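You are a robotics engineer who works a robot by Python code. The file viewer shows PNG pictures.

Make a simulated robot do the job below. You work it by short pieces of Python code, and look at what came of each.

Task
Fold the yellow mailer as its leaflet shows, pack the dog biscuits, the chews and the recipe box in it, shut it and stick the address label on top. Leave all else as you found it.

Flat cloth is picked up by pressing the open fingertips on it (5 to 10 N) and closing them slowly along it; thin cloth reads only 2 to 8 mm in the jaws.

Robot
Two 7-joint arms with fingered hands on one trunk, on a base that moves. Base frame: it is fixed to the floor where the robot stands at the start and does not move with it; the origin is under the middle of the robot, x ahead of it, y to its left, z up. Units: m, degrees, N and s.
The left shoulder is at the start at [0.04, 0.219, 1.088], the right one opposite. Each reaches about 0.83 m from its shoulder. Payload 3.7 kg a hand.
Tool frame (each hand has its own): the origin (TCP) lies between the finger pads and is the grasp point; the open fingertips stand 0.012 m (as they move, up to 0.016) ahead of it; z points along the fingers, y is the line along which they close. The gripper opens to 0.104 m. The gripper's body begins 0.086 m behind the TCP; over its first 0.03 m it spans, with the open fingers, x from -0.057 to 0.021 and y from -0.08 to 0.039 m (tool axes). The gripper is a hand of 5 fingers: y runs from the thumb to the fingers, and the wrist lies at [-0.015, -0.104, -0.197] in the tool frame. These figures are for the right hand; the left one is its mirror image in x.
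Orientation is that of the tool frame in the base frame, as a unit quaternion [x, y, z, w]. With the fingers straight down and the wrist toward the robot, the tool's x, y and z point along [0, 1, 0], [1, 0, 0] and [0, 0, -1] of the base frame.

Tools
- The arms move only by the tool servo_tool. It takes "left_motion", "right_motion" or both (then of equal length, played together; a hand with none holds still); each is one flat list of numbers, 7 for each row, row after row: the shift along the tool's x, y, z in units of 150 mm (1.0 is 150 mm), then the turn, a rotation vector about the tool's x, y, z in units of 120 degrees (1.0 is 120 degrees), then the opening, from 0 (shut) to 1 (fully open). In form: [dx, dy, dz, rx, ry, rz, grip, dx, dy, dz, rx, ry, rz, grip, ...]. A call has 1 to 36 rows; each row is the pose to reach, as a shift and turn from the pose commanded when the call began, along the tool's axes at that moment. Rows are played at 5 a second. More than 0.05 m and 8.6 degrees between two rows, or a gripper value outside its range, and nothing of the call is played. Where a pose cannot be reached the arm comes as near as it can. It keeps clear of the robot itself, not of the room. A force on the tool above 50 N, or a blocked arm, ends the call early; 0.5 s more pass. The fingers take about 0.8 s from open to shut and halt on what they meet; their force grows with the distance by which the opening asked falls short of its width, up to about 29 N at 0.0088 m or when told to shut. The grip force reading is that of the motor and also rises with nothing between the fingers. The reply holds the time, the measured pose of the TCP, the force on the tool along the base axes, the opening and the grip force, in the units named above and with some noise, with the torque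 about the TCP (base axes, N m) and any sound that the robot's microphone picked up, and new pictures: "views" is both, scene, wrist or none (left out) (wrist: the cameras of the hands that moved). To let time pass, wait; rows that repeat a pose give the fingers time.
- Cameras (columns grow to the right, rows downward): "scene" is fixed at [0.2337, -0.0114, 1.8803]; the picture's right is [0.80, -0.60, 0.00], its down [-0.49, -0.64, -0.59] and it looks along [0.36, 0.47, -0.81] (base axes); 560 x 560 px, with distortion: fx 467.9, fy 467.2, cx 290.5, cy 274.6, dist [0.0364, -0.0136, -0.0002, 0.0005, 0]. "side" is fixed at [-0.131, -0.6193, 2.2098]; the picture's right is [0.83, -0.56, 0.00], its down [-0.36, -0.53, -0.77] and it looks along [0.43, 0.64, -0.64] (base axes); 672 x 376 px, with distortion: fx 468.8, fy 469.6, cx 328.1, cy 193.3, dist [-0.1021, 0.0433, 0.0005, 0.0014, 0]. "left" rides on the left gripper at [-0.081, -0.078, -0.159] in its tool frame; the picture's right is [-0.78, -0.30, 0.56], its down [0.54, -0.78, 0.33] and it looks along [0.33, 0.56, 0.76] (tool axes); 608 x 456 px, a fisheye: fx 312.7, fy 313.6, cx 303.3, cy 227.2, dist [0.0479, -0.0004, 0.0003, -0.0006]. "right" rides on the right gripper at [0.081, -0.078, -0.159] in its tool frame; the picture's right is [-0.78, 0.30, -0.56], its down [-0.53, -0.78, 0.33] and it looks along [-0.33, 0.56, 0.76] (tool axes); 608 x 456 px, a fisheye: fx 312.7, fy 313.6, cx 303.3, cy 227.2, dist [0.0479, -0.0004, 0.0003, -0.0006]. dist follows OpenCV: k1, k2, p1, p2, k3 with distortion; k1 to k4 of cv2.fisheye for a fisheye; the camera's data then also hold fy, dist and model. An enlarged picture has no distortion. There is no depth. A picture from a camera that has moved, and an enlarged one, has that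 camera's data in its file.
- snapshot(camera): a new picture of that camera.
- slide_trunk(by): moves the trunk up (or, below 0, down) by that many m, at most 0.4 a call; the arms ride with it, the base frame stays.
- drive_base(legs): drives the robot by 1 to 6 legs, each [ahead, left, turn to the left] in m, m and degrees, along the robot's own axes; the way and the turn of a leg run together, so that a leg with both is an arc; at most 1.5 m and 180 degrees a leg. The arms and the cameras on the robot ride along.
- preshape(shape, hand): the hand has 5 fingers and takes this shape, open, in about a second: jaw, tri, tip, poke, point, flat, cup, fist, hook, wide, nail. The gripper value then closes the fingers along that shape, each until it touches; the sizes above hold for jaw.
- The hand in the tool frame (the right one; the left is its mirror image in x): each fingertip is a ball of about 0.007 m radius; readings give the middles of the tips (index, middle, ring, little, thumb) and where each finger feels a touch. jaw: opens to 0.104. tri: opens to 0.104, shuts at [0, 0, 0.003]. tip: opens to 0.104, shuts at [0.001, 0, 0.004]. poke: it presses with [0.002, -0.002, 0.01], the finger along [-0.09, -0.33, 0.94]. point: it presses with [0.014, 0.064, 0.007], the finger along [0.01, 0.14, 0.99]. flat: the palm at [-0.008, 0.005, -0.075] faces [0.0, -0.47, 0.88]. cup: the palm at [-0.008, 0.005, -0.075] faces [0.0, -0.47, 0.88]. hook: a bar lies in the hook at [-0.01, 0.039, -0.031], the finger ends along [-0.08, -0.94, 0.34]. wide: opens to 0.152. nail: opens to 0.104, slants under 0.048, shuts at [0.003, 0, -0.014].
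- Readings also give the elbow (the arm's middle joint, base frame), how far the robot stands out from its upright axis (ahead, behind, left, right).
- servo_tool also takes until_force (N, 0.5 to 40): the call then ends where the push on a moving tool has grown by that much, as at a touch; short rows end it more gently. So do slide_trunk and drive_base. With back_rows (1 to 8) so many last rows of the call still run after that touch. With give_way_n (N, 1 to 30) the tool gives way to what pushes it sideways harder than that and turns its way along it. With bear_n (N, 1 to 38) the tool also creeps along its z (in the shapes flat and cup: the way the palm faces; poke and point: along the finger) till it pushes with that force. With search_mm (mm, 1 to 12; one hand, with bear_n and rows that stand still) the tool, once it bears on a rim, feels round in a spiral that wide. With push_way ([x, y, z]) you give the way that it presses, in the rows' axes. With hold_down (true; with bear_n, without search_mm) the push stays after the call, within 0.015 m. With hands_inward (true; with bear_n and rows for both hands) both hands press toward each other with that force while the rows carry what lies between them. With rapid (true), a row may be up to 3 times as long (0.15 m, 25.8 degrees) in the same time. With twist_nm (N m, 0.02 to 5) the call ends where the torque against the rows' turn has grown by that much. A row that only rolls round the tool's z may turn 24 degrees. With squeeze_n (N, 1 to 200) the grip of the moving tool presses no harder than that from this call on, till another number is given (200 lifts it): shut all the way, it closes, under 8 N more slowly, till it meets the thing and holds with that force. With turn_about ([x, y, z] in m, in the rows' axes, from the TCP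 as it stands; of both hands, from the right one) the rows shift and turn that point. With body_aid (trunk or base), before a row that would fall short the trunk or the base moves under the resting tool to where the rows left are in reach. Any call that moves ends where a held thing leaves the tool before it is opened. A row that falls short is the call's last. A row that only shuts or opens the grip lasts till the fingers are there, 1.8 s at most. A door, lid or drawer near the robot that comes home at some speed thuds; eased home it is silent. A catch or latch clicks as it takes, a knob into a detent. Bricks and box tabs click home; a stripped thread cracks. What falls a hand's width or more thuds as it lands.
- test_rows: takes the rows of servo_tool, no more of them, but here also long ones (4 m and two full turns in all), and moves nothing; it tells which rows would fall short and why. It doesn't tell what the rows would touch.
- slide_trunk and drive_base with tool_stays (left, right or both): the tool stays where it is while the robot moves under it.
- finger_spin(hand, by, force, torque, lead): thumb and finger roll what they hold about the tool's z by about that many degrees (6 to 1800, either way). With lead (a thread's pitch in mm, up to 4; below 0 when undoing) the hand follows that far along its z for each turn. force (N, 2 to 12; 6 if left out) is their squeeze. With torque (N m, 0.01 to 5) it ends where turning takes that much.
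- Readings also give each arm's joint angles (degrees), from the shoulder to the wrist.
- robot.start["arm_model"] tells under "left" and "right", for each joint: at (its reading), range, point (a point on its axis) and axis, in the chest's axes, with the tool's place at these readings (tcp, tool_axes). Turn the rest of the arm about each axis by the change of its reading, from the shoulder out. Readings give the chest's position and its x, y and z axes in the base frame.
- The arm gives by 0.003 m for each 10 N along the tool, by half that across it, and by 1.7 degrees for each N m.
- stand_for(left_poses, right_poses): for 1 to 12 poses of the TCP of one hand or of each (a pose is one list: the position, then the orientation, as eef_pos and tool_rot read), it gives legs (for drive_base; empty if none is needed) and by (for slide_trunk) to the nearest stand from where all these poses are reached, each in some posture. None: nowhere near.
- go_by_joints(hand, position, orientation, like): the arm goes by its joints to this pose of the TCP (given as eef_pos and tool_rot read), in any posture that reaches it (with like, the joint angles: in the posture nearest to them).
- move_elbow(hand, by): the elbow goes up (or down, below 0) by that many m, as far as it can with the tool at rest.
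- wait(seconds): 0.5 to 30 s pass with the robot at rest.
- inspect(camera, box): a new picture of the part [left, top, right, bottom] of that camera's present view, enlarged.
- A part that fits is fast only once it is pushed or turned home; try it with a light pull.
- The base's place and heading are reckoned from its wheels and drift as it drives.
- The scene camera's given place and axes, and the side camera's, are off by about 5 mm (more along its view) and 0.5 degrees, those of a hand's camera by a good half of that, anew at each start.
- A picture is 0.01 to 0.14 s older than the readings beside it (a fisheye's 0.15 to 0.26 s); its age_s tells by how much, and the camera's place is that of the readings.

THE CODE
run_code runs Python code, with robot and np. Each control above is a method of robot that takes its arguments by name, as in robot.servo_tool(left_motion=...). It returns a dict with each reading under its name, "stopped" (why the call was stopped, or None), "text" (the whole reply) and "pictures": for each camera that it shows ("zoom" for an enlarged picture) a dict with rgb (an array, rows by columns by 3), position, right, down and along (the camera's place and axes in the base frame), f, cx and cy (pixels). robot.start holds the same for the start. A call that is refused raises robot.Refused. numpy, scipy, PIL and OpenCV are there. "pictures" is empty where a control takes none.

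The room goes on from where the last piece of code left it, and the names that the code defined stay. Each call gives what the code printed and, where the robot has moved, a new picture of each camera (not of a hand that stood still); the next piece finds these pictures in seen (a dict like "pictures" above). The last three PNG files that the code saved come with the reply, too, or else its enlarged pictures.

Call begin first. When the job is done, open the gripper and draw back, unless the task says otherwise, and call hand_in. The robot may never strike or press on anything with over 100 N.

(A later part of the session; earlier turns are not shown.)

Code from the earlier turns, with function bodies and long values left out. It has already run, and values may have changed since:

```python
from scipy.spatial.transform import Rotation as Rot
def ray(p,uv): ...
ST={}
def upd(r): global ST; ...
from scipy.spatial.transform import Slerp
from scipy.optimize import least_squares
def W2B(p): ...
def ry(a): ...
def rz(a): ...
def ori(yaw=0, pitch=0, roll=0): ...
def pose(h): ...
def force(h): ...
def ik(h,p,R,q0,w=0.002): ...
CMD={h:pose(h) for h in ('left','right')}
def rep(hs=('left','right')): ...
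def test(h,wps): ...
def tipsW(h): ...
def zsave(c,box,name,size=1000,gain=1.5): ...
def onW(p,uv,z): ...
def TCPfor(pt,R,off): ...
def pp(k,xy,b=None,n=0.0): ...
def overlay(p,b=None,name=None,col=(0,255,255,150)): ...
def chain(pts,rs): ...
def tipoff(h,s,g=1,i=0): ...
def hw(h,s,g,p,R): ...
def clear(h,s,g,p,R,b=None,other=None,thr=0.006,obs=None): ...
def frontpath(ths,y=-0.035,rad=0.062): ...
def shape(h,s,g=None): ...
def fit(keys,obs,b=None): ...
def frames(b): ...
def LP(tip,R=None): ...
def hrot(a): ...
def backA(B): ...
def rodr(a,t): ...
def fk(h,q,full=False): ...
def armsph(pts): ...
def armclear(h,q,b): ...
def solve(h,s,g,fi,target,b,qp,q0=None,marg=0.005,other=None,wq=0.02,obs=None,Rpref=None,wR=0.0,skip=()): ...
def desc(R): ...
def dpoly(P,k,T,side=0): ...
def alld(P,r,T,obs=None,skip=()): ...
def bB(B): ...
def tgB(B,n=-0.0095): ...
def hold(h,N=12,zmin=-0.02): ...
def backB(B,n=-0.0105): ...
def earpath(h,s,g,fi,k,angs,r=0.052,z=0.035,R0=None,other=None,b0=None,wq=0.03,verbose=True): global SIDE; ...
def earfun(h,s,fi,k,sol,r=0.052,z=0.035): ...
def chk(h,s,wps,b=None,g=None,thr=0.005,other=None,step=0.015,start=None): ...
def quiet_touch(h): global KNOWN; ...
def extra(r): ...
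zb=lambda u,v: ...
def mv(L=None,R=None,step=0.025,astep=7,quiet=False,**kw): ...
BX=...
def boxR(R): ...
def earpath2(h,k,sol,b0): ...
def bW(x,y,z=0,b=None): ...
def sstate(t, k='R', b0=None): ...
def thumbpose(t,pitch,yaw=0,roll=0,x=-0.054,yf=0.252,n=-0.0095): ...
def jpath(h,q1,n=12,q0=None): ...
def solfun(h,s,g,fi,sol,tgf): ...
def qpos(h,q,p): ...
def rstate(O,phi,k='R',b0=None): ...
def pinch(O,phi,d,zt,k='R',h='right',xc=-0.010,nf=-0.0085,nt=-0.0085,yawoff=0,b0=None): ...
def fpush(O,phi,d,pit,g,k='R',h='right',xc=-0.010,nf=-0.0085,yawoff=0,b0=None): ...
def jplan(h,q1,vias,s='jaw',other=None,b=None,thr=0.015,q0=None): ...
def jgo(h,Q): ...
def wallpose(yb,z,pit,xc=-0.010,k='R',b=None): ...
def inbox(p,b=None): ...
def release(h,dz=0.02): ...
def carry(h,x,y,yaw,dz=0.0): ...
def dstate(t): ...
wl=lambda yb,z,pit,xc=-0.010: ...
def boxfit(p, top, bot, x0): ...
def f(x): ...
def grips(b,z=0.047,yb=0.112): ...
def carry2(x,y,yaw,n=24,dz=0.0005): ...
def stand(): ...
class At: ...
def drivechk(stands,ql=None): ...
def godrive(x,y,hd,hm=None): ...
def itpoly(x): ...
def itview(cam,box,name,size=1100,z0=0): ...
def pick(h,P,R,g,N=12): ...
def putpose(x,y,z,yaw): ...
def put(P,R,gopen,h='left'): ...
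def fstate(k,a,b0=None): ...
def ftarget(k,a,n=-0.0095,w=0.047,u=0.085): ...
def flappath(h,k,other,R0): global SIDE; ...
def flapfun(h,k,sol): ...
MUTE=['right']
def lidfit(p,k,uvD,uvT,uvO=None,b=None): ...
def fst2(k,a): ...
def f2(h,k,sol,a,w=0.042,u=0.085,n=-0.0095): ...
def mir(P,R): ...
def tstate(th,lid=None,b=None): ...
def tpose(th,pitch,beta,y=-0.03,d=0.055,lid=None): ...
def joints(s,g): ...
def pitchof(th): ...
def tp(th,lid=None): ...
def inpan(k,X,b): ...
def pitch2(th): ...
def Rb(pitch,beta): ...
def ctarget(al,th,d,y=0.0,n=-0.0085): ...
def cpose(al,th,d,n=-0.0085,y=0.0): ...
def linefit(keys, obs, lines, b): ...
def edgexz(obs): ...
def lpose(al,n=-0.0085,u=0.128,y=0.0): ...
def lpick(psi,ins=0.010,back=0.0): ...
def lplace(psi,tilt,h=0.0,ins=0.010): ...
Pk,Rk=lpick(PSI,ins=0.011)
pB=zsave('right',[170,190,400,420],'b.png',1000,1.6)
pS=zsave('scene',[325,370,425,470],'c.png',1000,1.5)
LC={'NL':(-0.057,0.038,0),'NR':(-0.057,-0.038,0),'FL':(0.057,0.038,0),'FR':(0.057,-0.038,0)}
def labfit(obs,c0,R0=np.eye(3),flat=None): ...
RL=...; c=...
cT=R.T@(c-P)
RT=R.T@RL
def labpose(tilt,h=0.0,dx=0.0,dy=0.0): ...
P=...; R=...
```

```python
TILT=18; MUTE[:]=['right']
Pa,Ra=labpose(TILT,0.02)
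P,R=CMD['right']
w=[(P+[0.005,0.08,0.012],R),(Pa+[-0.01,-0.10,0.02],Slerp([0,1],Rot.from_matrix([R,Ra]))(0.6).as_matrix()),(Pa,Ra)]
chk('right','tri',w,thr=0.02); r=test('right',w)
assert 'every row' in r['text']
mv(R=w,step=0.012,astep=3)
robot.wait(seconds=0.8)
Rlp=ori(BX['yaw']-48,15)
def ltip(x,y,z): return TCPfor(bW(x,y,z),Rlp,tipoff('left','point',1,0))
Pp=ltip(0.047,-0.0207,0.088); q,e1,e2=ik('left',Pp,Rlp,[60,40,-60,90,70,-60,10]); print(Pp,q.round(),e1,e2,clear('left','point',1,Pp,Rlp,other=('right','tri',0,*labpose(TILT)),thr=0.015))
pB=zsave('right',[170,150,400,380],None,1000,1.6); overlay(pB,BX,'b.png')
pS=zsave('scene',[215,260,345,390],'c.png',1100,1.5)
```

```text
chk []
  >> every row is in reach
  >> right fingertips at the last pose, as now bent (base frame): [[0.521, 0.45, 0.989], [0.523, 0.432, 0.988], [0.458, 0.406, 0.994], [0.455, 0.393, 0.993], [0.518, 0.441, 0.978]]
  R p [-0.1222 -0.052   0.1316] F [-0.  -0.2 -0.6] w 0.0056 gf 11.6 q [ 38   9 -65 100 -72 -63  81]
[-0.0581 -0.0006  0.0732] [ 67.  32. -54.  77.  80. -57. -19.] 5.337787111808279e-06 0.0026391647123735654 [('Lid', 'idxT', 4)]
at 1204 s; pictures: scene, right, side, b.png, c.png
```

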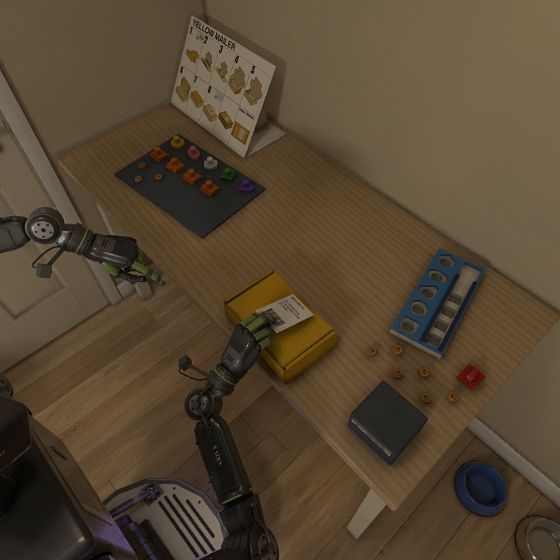

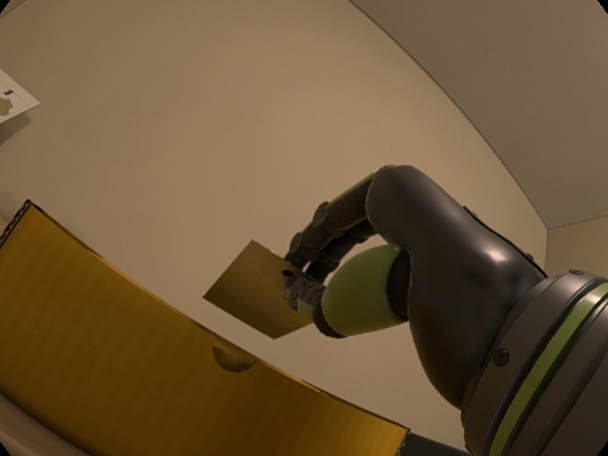

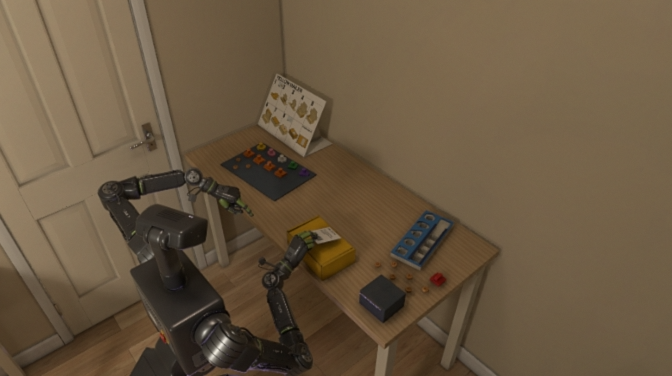

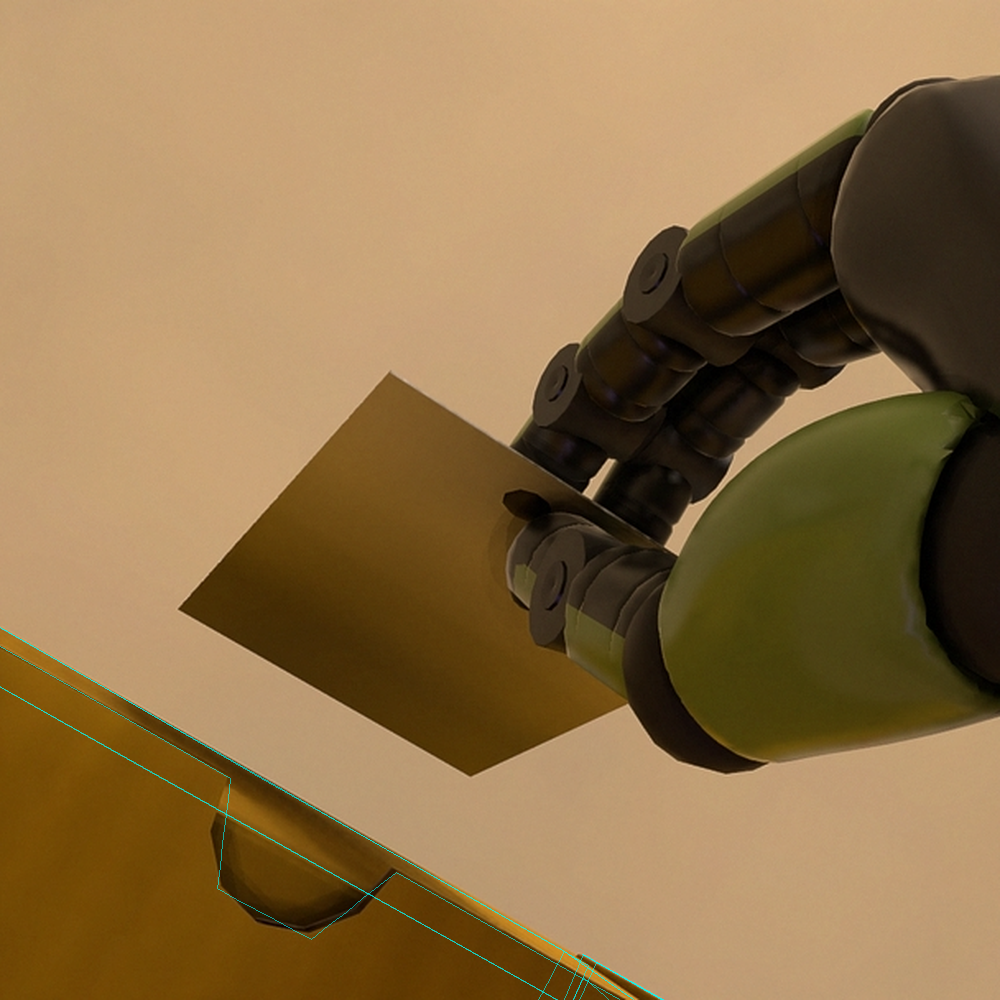

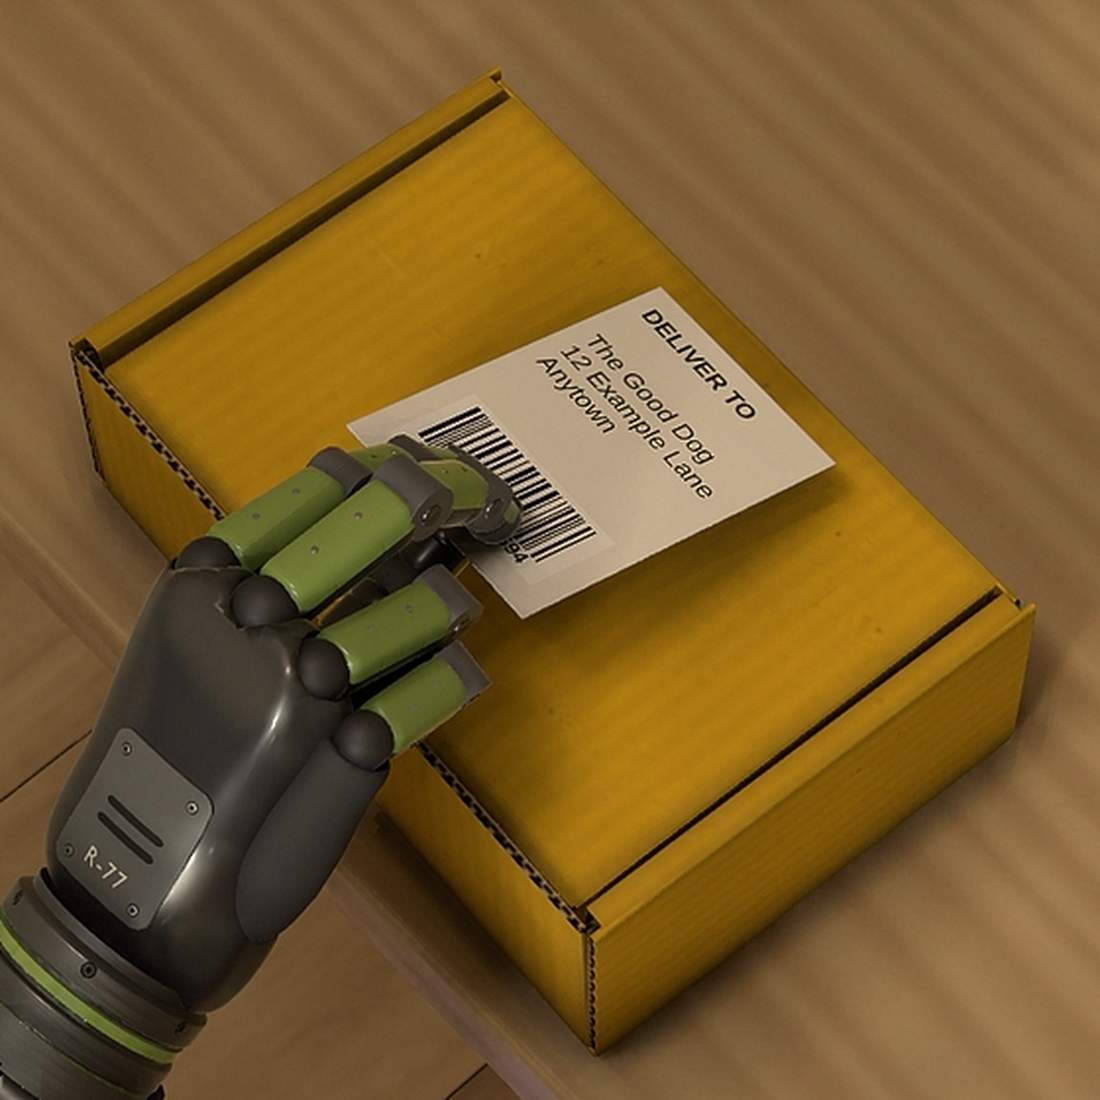

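```python
c,RL=labfit([(pS,'NL',(346,425)),(pS,'NR',(522,619)),(pS,'FL',(661,288)),(pS,'FR',(836,463)),(pB,'NL',(390,372)),(pB,'FL',(178,608)),(pB,'FR',(471,776))],[-0.07,-0.055,0.12])
print('far edge mid in box',inbox(c+RL@[0.057,0,0]),'corners',inbox(np.array([c+RL@LC[k] for k in LC])))
for nm,uv,z in (('BL',(498,69),0.081),('BR',(1034,604),0.081),('FR',(595,940),0.081),('FL',(69,343),0.081),('lidBL',(508,97),0.080),('lidBR',(997,592),0.080),('lidFL',(105,372),0.076),('lidFR',(582,905),0.076)):
    print(nm,inbox(onW(pS,uv,z)))
qH,_,_=ik('left',Pp+[0,0.04,0.06],Rlp,[67,32,-54,77,80,-57,-19])
HRn=('right','tri',0,*pose('right'))
QL=jplan('left',qH,[(-0.20,0.17,0.16),(-0.12,0.11,0.15)],s='point',other=HRn,thr=0.03)
```

```text
c [-0.0739 -0.0568  0.1174] ypr [-3.9 17.9 -0.6] res [0.7 0.7 1.7 1.2 1.3 1.5 1.5]
far edge mid in box [ 0.0571 -0.0223  0.0978] corners [[-0.0511  0.0168  0.1325]
 [-0.0516 -0.0592  0.1333]
 [ 0.0574  0.0157  0.0974]
 [ 0.0568 -0.0603  0.0982]]
BL [[0.0782 0.115  0.079 ]]
BR [[ 0.0767 -0.1217  0.079 ]]
FR [[-0.0786 -0.1212  0.079 ]]
FL [[-0.0775  0.1168  0.079 ]]
lidBL [[0.0744 0.1055 0.078 ]]
lidBR [[ 0.0719 -0.1121  0.078 ]]
lidFL [[-0.0738  0.1051  0.074 ]]
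lidFR [[-0.0735 -0.1097  0.074 ]]
[ 47.  75. -33. 106. 116. -51. -32.] [-0.2   0.17  0.16]
[ 61.  54. -42.  92. 101. -58. -27.] [-0.12  0.11  0.15]
[ 73.  35. -51.  76.  86. -64. -21.] [-0.0581  0.0394  0.1332]
z 0.133 0.16 arm ('OL', 6, 178)
chk []
at 1204 s; pictures: none, as the robot has not moved
```

```python
jgo('left',QL)
Pb,Rb_=labpose(TILT,0.003,dx=0.0,dy=-0.001)
mv(R=[(Pb,Rb_)],step=0.004)
robot.wait(seconds=0.8)
pL=zsave('left',[240,130,480,370],'a.png',1100,1.7)
pS=zsave('scene',[215,260,345,390],'c.png',1100,1.5)
```

```text
L p [-0.1997  0.1701  0.1593] F [ 0.1  0.5 -0.2] w 0.0959 gf 0.0 q [ 46  74 -30 106 114 -52 -31]
  L p [-0.1204  0.1102  0.1487] F [-0.2  0.2  0.4] w 0.0959 gf 0.1 q [ 60  53 -40  92  99 -59 -26]
  L p [-0.0562  0.0378  0.1328] F [0.  0.  0.1] w 0.0959 gf 0.0 q [ 73  35 -50  76  85 -65 -20]
  R p [-0.1206 -0.0535  0.1146] F [ 0.7 -0.3  0.5] w 0.0040 gf 12.0 q [ 36  10 -66  98 -74 -63  84]
at 1211 s; pictures: scene, right, left, side, a.png, c.png
```

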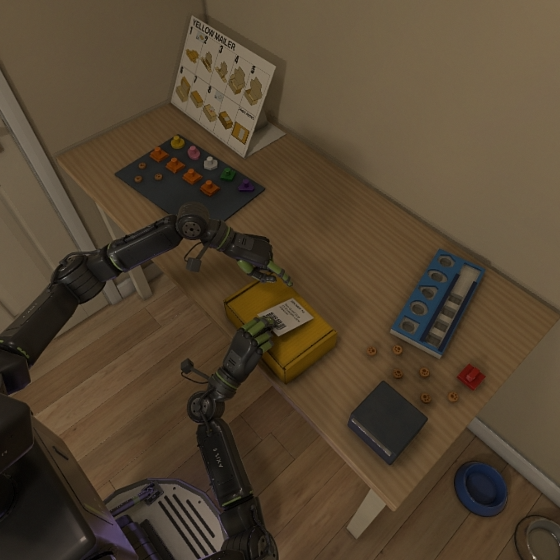

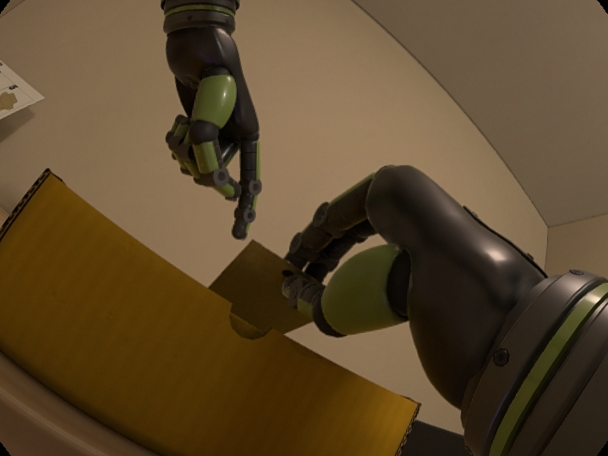

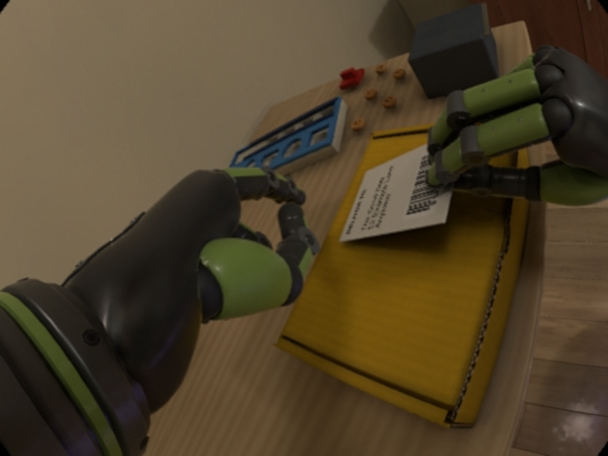

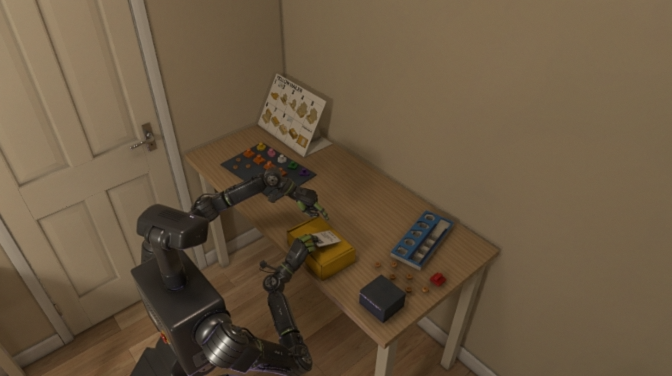

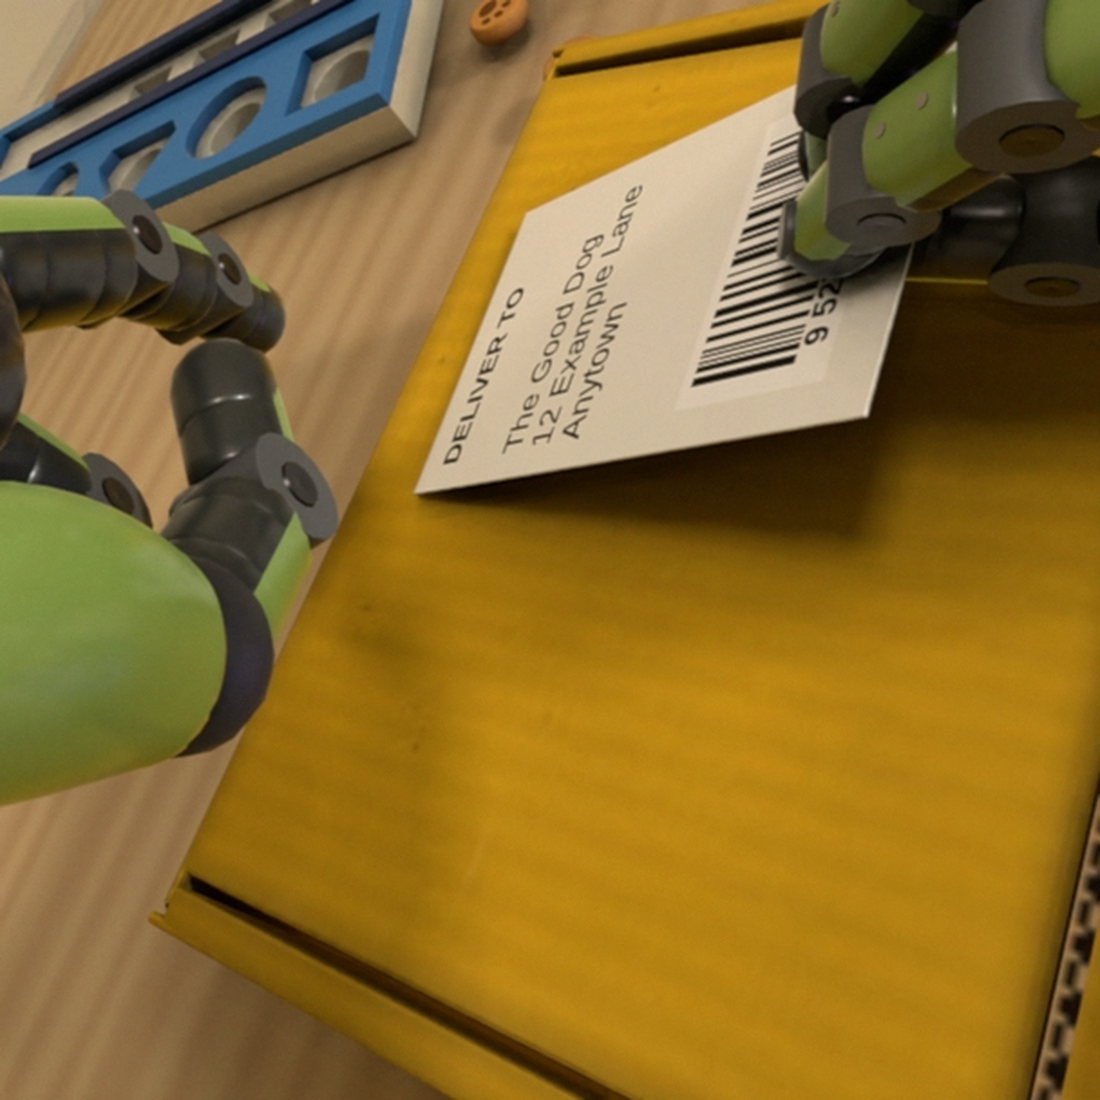

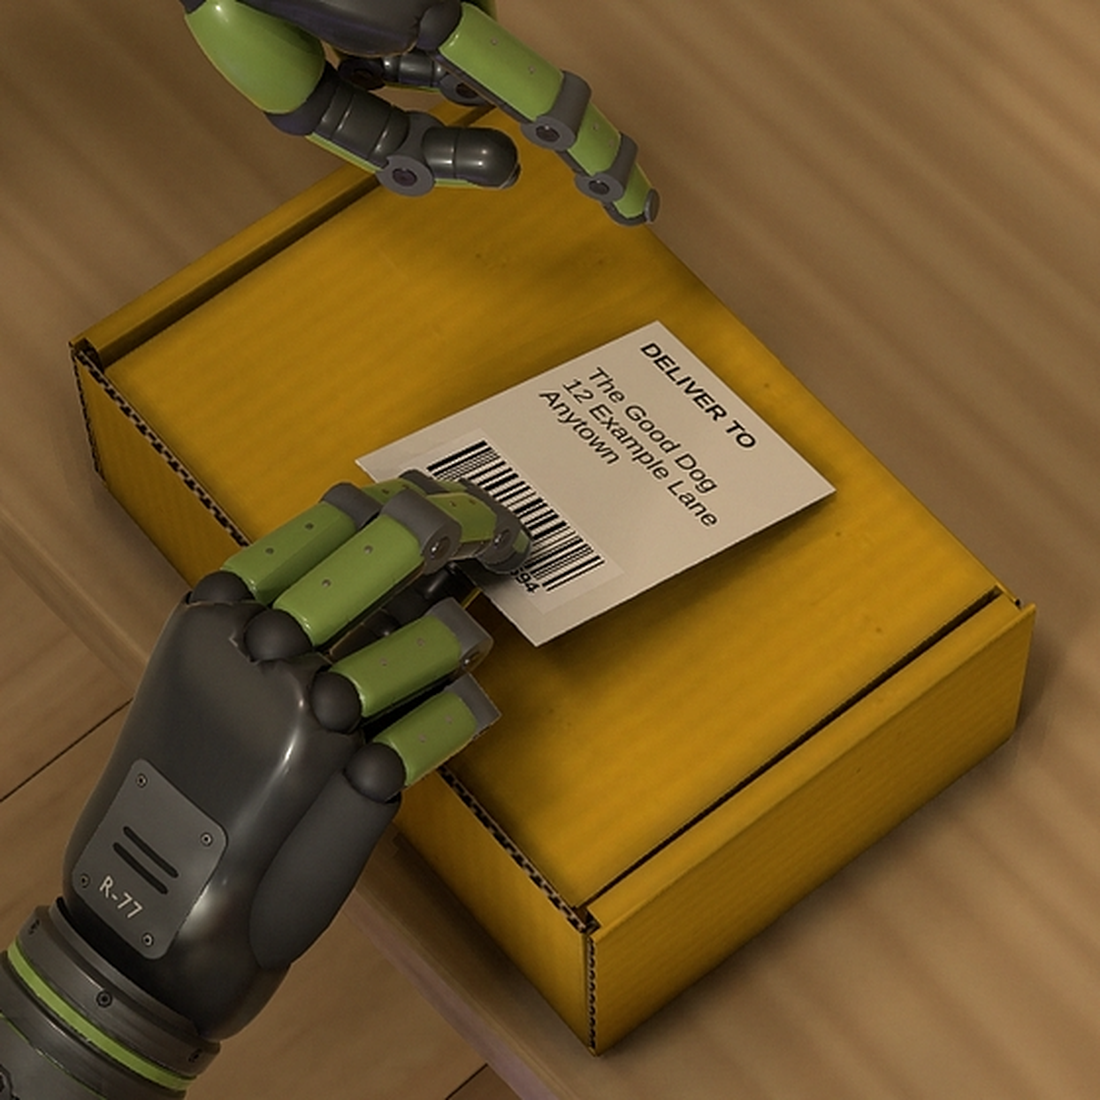

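```python
c,RL=labfit([(pS,'NL',(355,460)),(pS,'NR',(535,646)),(pS,'FL',(657,322)),(pS,'FR',(836,490)),(pL,'NL',(868,415)),(pL,'FL',(415,492)),(pL,'FR',(527,213))],[-0.07,-0.055,0.10])
print('corners',inbox(np.array([c+RL@LC[k] for k in LC])))
Pb,Rb_=labpose(TILT,0.0005,dx=-0.0005,dy=-0.001)
mv(R=[(Pb,Rb_,None,3)],step=0.002)
Ptip=lambda z: TCPfor(np.r_[bW(0.0485,-0.022,0)[:2],z],Rlp,tipoff('left','point',1,0))
mv(L=[(Ptip(0.125),Rlp),(Ptip(0.098),Rlp)],step=0.01)
print(inbox(tipsW('left'))[0])
for z in np.arange(0.095,0.085,-0.0015):
    r=mv(L=[(Ptip(z),Rlp,None,2)],quiet=True); t='left_touch' in r['text']; print(round(z,4),t,force('left').round(1),inbox(tipsW('left'))[0])
    if t: break
robot.wait(seconds=0.6)
pL=zsave('left',[240,110,480,350],'a.png',1100,1.7)
```

```text
c [-0.0724 -0.0571  0.0975] ypr [-2.5 19.1 -1.8] res [1.1 0.4 0.7 0.5 1.9 0.5 0.3]
corners [[-0.0504  0.0153  0.113 ]
 [-0.0485 -0.0607  0.1153]
 [ 0.0573  0.0168  0.0757]
 [ 0.0592 -0.0591  0.0779]]
  R p [-0.1221 -0.0549  0.1116] F [ 0.5 -0.1 -0.7] w 0.0037 gf 12.3 q [ 36  10 -66  98 -74 -63  84]
  L p [-0.0562 -0.002   0.0805] F [0.4 0.2 0. ] w 0.0959 gf 0.1 q [ 68  31 -53  78  79 -59 -18]
[ 0.0477 -0.0204  0.0947]
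0.095 False [ 0.8 -0.3  0. ] [ 0.0466 -0.0206  0.0916]
0.0935 False [ 0.5  0.2 -0.2] [ 0.0481 -0.0189  0.0901]
  >> left_touch: [-, -, -, -, [-0.0218, 0.0101, -0.0199]]
0.092 True [-0.3  0.4  1.2] [ 0.0474 -0.0193  0.0887]
at 1217 s; pictures: scene, left, side, a.png
```

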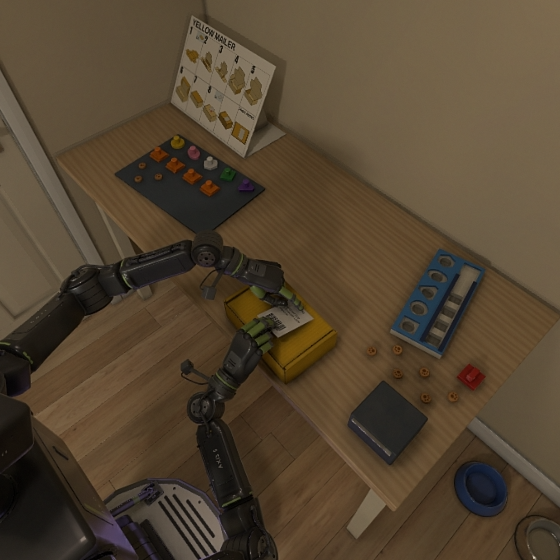

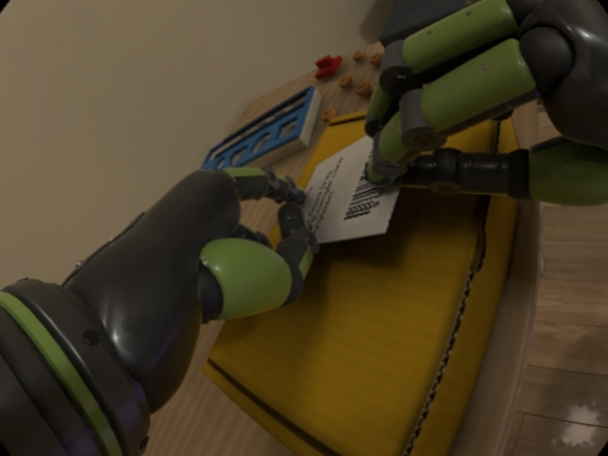

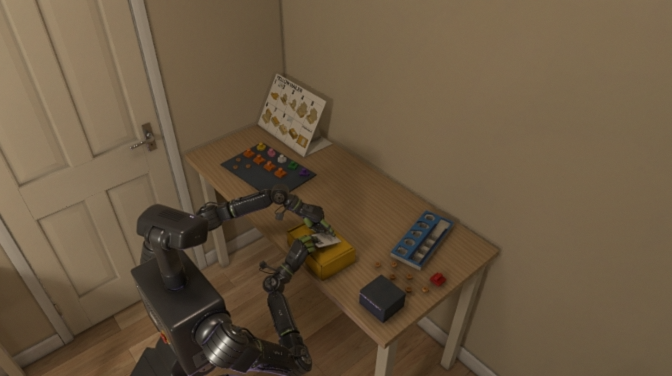

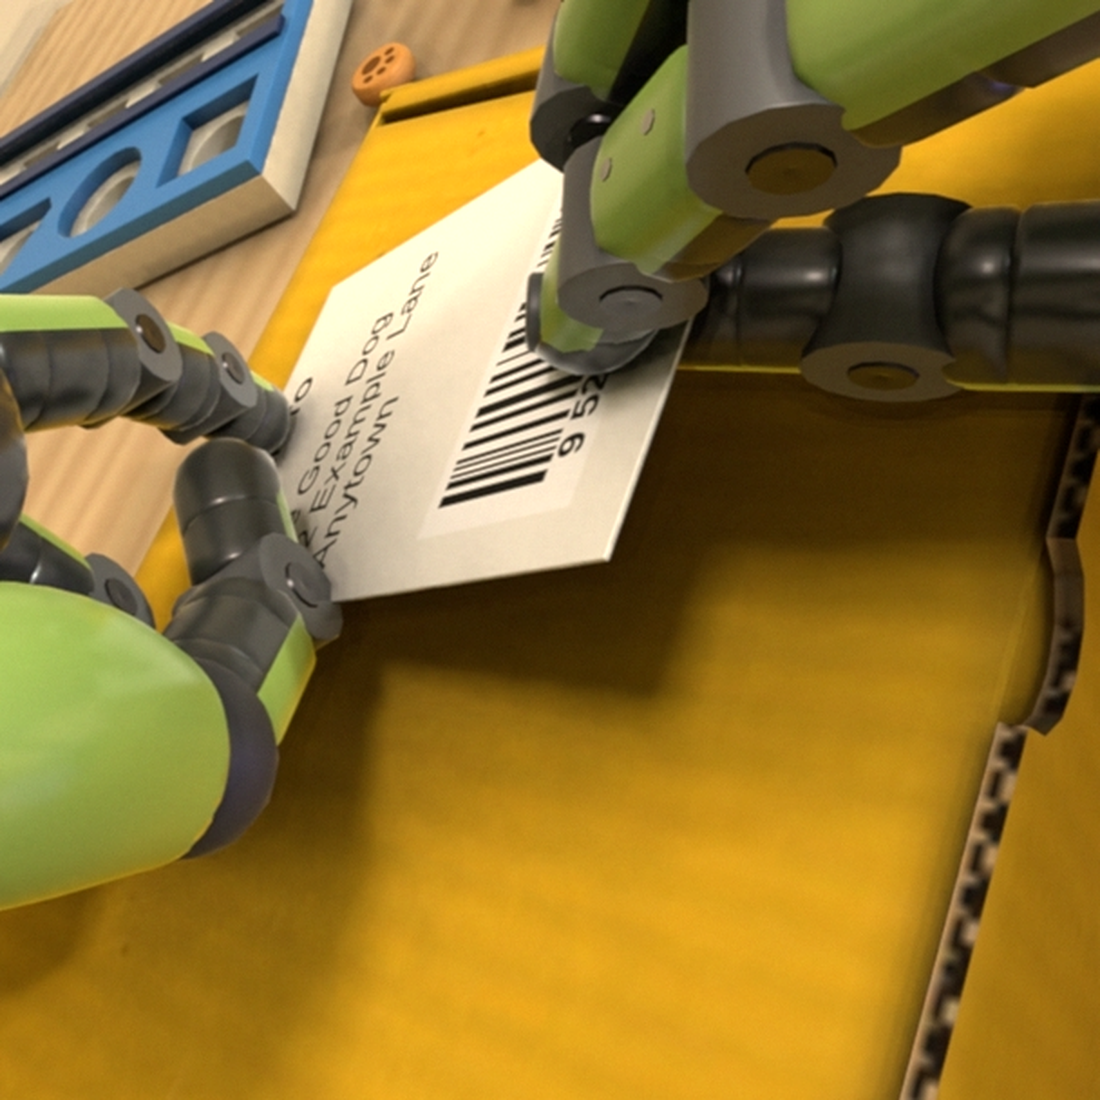

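```python
mv(L=[(Ptip(0.108),Rlp)],step=0.005)
Rlp=ori(BX['yaw']-68,0)
q,e1,e2=ik('left',Ptip(0.09),Rlp,ST['left_joint angles']); print(q.round(),e1,e2)
c,RL=CMD['right'][0]+CMD['right'][1]@cT,CMD['right'][1]@RT
X,rr,lab=hw('left','point',1,Ptip(0.0905),Rlp); Y=(X-c)@RL; d=np.linalg.norm(np.c_[np.maximum(0,abs(Y[:,0])-0.057),np.maximum(0,abs(Y[:,1])-0.038),Y[:,2]],axis=1)-rr
print({str(l):round(float(d[lab==l].min())*1000) for l in set(lab) if d[lab==l].min()<0.03})
r=test('left',[(Ptip(0.108),Rlp),(Ptip(0.088),Rlp)])
assert 'every row' in r['text']
mv(L=[(Ptip(0.110),Rlp),(Ptip(0.098),Rlp)],step=0.006,astep=4)
for z in np.arange(0.095,0.085,-0.0015):
    r=mv(L=[(Ptip(z),Rlp,None,2)],quiet=True); t='left_touch' in r['text']; print(round(z,4),t,force('left').round(1),inbox(tipsW('left'))[0])
    if t: break
robot.wait(seconds=0.6)
pL=zsave('left',[240,110,480,350],'a.png',1100,1.7)
pS=zsave('scene',[215,260,345,390],'c.png',1100,1.5)
```

```text
L p [-0.0557 -0.001   0.0912] F [-0.3  1.3 -0.3] w 0.0959 gf 0.0 q [ 69  31 -52  78  79 -60 -18]
[ 82.  15. -53.  40.  87. -82. -51.] 1.744102585712276e-05 0.006366561155234594
{'thb': 25, 'idxT': 0, 'thbT': 20, 'idx': 17}
  >> every row is in reach
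  >> left fingertips at the last pose, as now bent (base frame): [[0.61, 0.448, 0.937], [0.601, 0.521, 0.994], [0.615, 0.53, 1.0], [0.626, 0.535, 1.004], [0.593, 0.475, 0.964]]
  L p [-0.0346  0.0061  0.0963] F [-0.  -0.3  0.7] w 0.0959 gf 0.1 q [ 83  15 -55  41  88 -82 -50]
0.095 False [ 0.7  0.6 -0.7] [ 0.0455 -0.0195  0.0928]
0.0935 False [-0.7 -0.7 -0.3] [ 0.0483 -0.0186  0.0934]
0.092 False [0.  0.1 0.4] [ 0.0483 -0.0199  0.0896]
0.0905 False [-0.  -0.3 -0.6] [ 0.0476 -0.021   0.0867]
0.089 False [0.9 0.5 0.6] [ 0.0477 -0.0179  0.0895]
  >> left_touch: [[-0.0168, 0.0644, 0.0046], -, -, -, -]
0.0875 True [0.2 0.8 3. ] [ 0.0495 -0.0207  0.0864]
at 1226 s; pictures: scene, left, side, a.png, c.png
```

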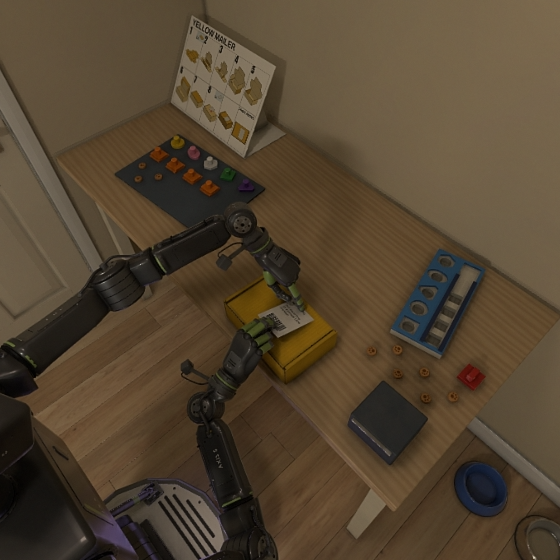

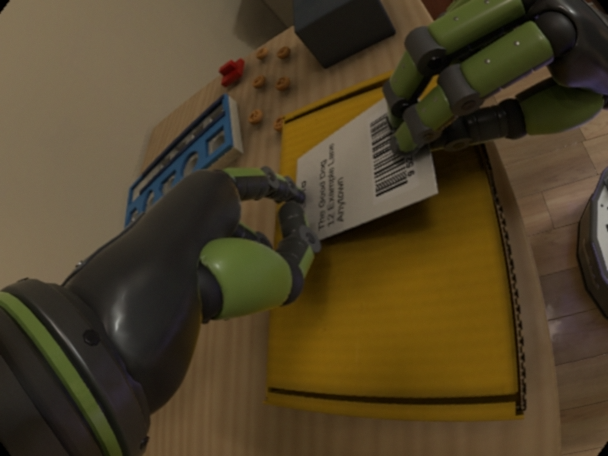

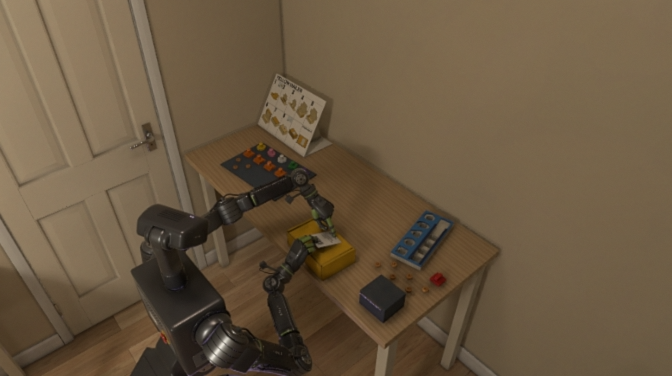

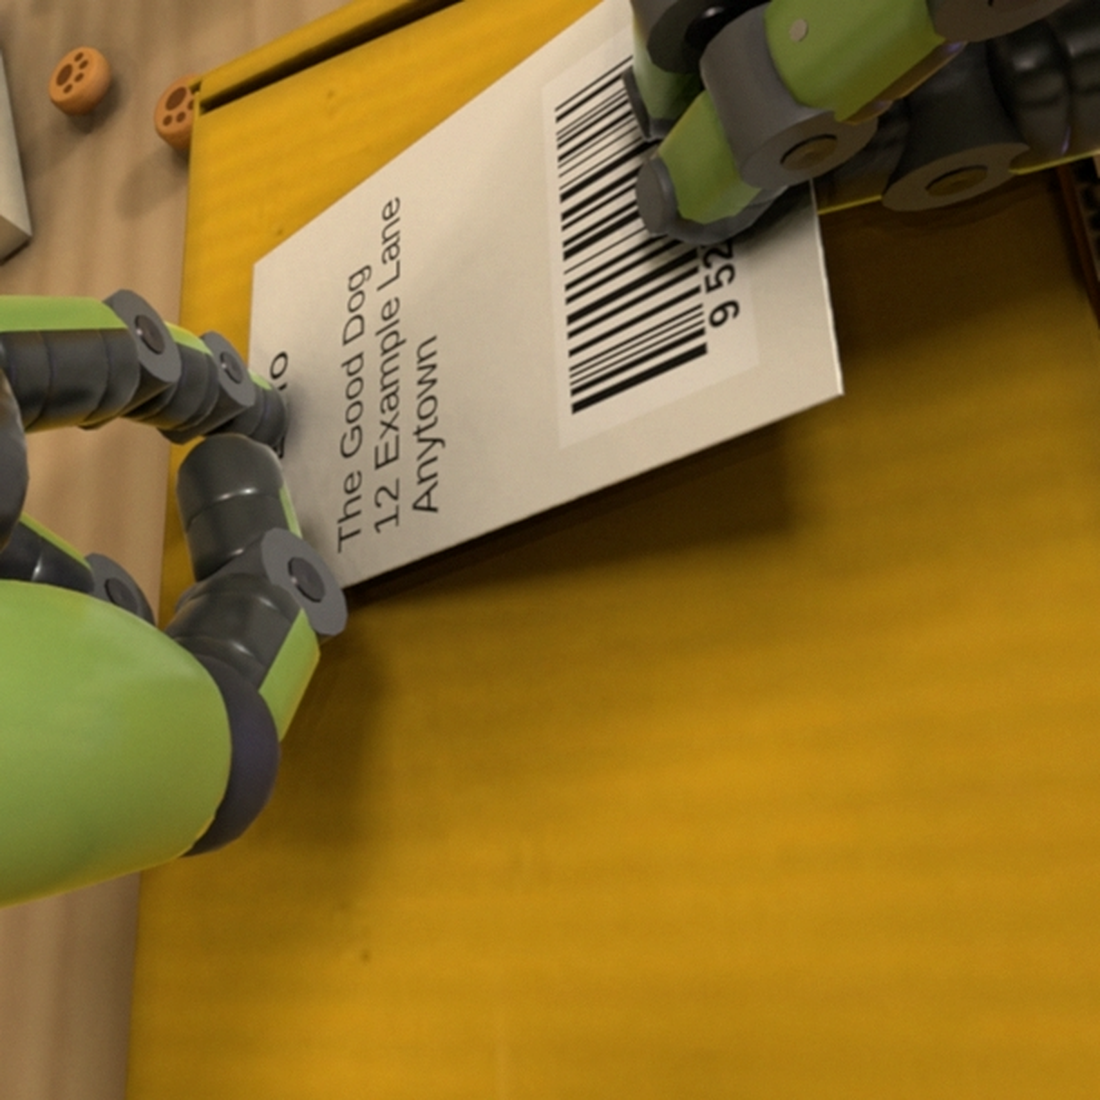

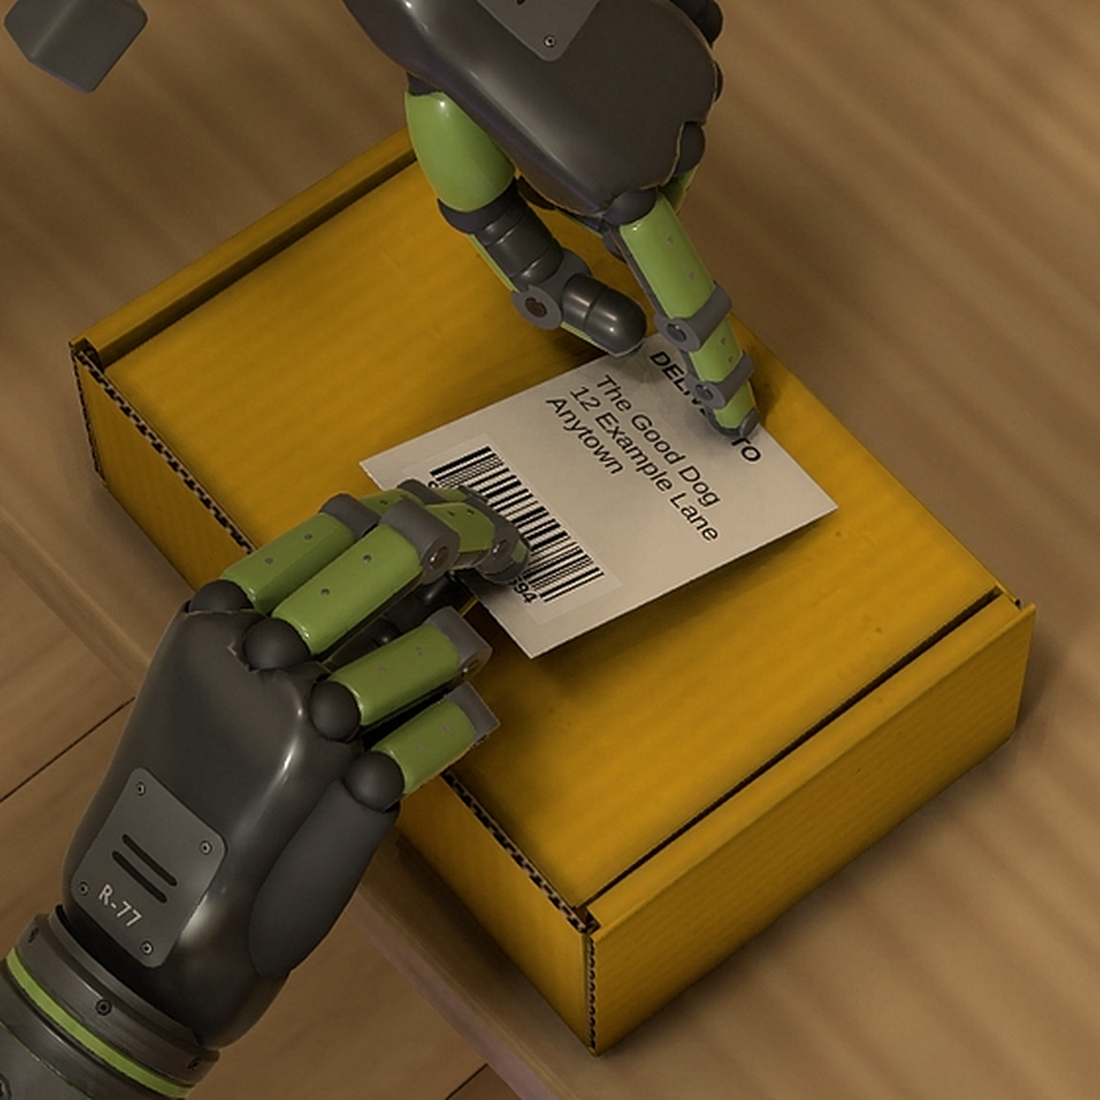

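```python
c,RL=labfit([(pS,'NL',(359,463)),(pS,'NR',(531,658)),(pS,'FR',(837,508)),(pL,'NL',(843,394)),(pL,'FR',(254,265))],[-0.07,-0.055,0.10])
print('corners',inbox(np.array([c+RL@LC[k] for k in LC])))
print('FR on lid',inbox(onW(pS,(837,508),0.0795)),inbox(onW(pL,(254,265),0.0795)))
print('lid corners by left cam',inbox(onW(pL,(203,113),0.080)))
r=upd(robot.wait(seconds=0.6)); rep()
```

```text
c [-0.0741 -0.059   0.0953] ypr [-3.9 19.9 -1.3] res [1.9 0.2 1.  2.3 0.7]
corners [[-0.0507  0.0146  0.1119]
 [-0.051  -0.0613  0.1135]
 [ 0.0565  0.0134  0.0732]
 [ 0.0562 -0.0625  0.0748]]
FR on lid [[ 0.056  -0.0639  0.0775]] [[ 0.0533 -0.0599  0.0775]]
lid corners by left cam [[ 0.0686 -0.1044  0.078 ]]
  L p [-0.0359  0.0059  0.087 ] F [-0.3  0.1  2.5] w 0.0958 gf 0.0 q [ 82  15 -55  42  88 -81 -50]
  R p [-0.1223 -0.0551  0.1119] F [-0.3 -0.4 -0.2] w 0.0017 gf 11.8 q [ 36  10 -66  98 -74 -63  84]
at 1226 s; pictures: scene, left, side
```

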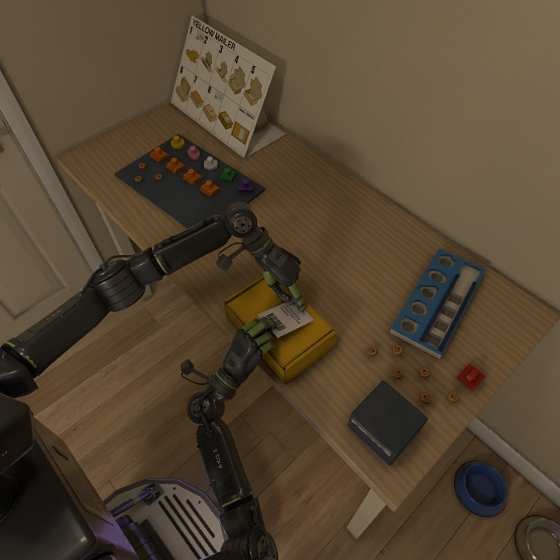

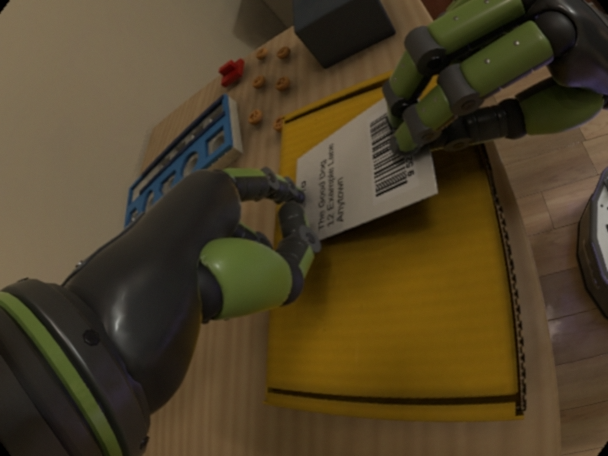

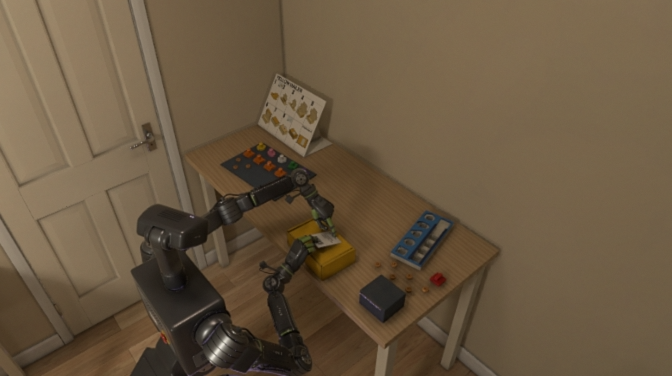

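```python
mv(L=[(None,None,None,4)],bear_n=2.5,hold_down=True,push_way=[float(x) for x in CMD['left'][1].T@np.array([0,0,-1.])])
MUTE.clear()
P,R=CMD['right']; ex=rz(BX['yaw'])@np.array([1.,0,0])
mv(R=[(P+[0,0,0.002],R,0.10,4),(P+[0,0,0.002],R,0.10,2)],squeeze_n=200)
pS0=zsave('scene',[215,260,345,390],'b.png',900,1.5)
mv(R=[(P+[0,0,0.002]-ex*0.024,R)],step=0.002)
mv(R=[(P+[0,0,0.008]-ex*0.07,R)],step=0.008)
robot.wait(seconds=0.6)
pL=zsave('left',[240,80,500,340],'a.png',1100,1.7)
pS=zsave('scene',[215,260,345,390],'c.png',1100,1.5)
```

```text
>> left_touch: [[-0.0171, 0.0646, 0.0053], -, -, -, -]
  L p [-0.0356  0.0055  0.0872] F [0.6 0.6 4. ] w 0.0002 gf 0.0 q [ 82  15 -55  42  88 -81 -50]
  >> left_touch: [[-0.0174, 0.0639, 0.0054], -, -, -, -]
  R p [-0.122  -0.0552  0.1139] F [0.3 0.2 0.2] w 0.0084 gf 0.0 q [ 36  10 -66  98 -74 -63  84]
  >> left_touch: [[-0.0139, 0.0618, 0.0056], -, -, -, -]
  R p [-0.1443 -0.0527  0.1126] F [ 0.3 -0.   0.1] w 0.0089 gf 0.0 q [ 34  10 -67 102 -75 -64  81]
  >> left_touch: [[-0.0132, 0.0639, 0.0049], -, -, -, -]
  R p [-0.1931 -0.0513  0.1229] F [-0.3 -1.  -0.4] w 0.0101 gf 0.1 q [ 30  10 -70 110 -76 -68  74]
at 1234 s; pictures: scene, right, left, side, b.png, a.png, c.png
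```

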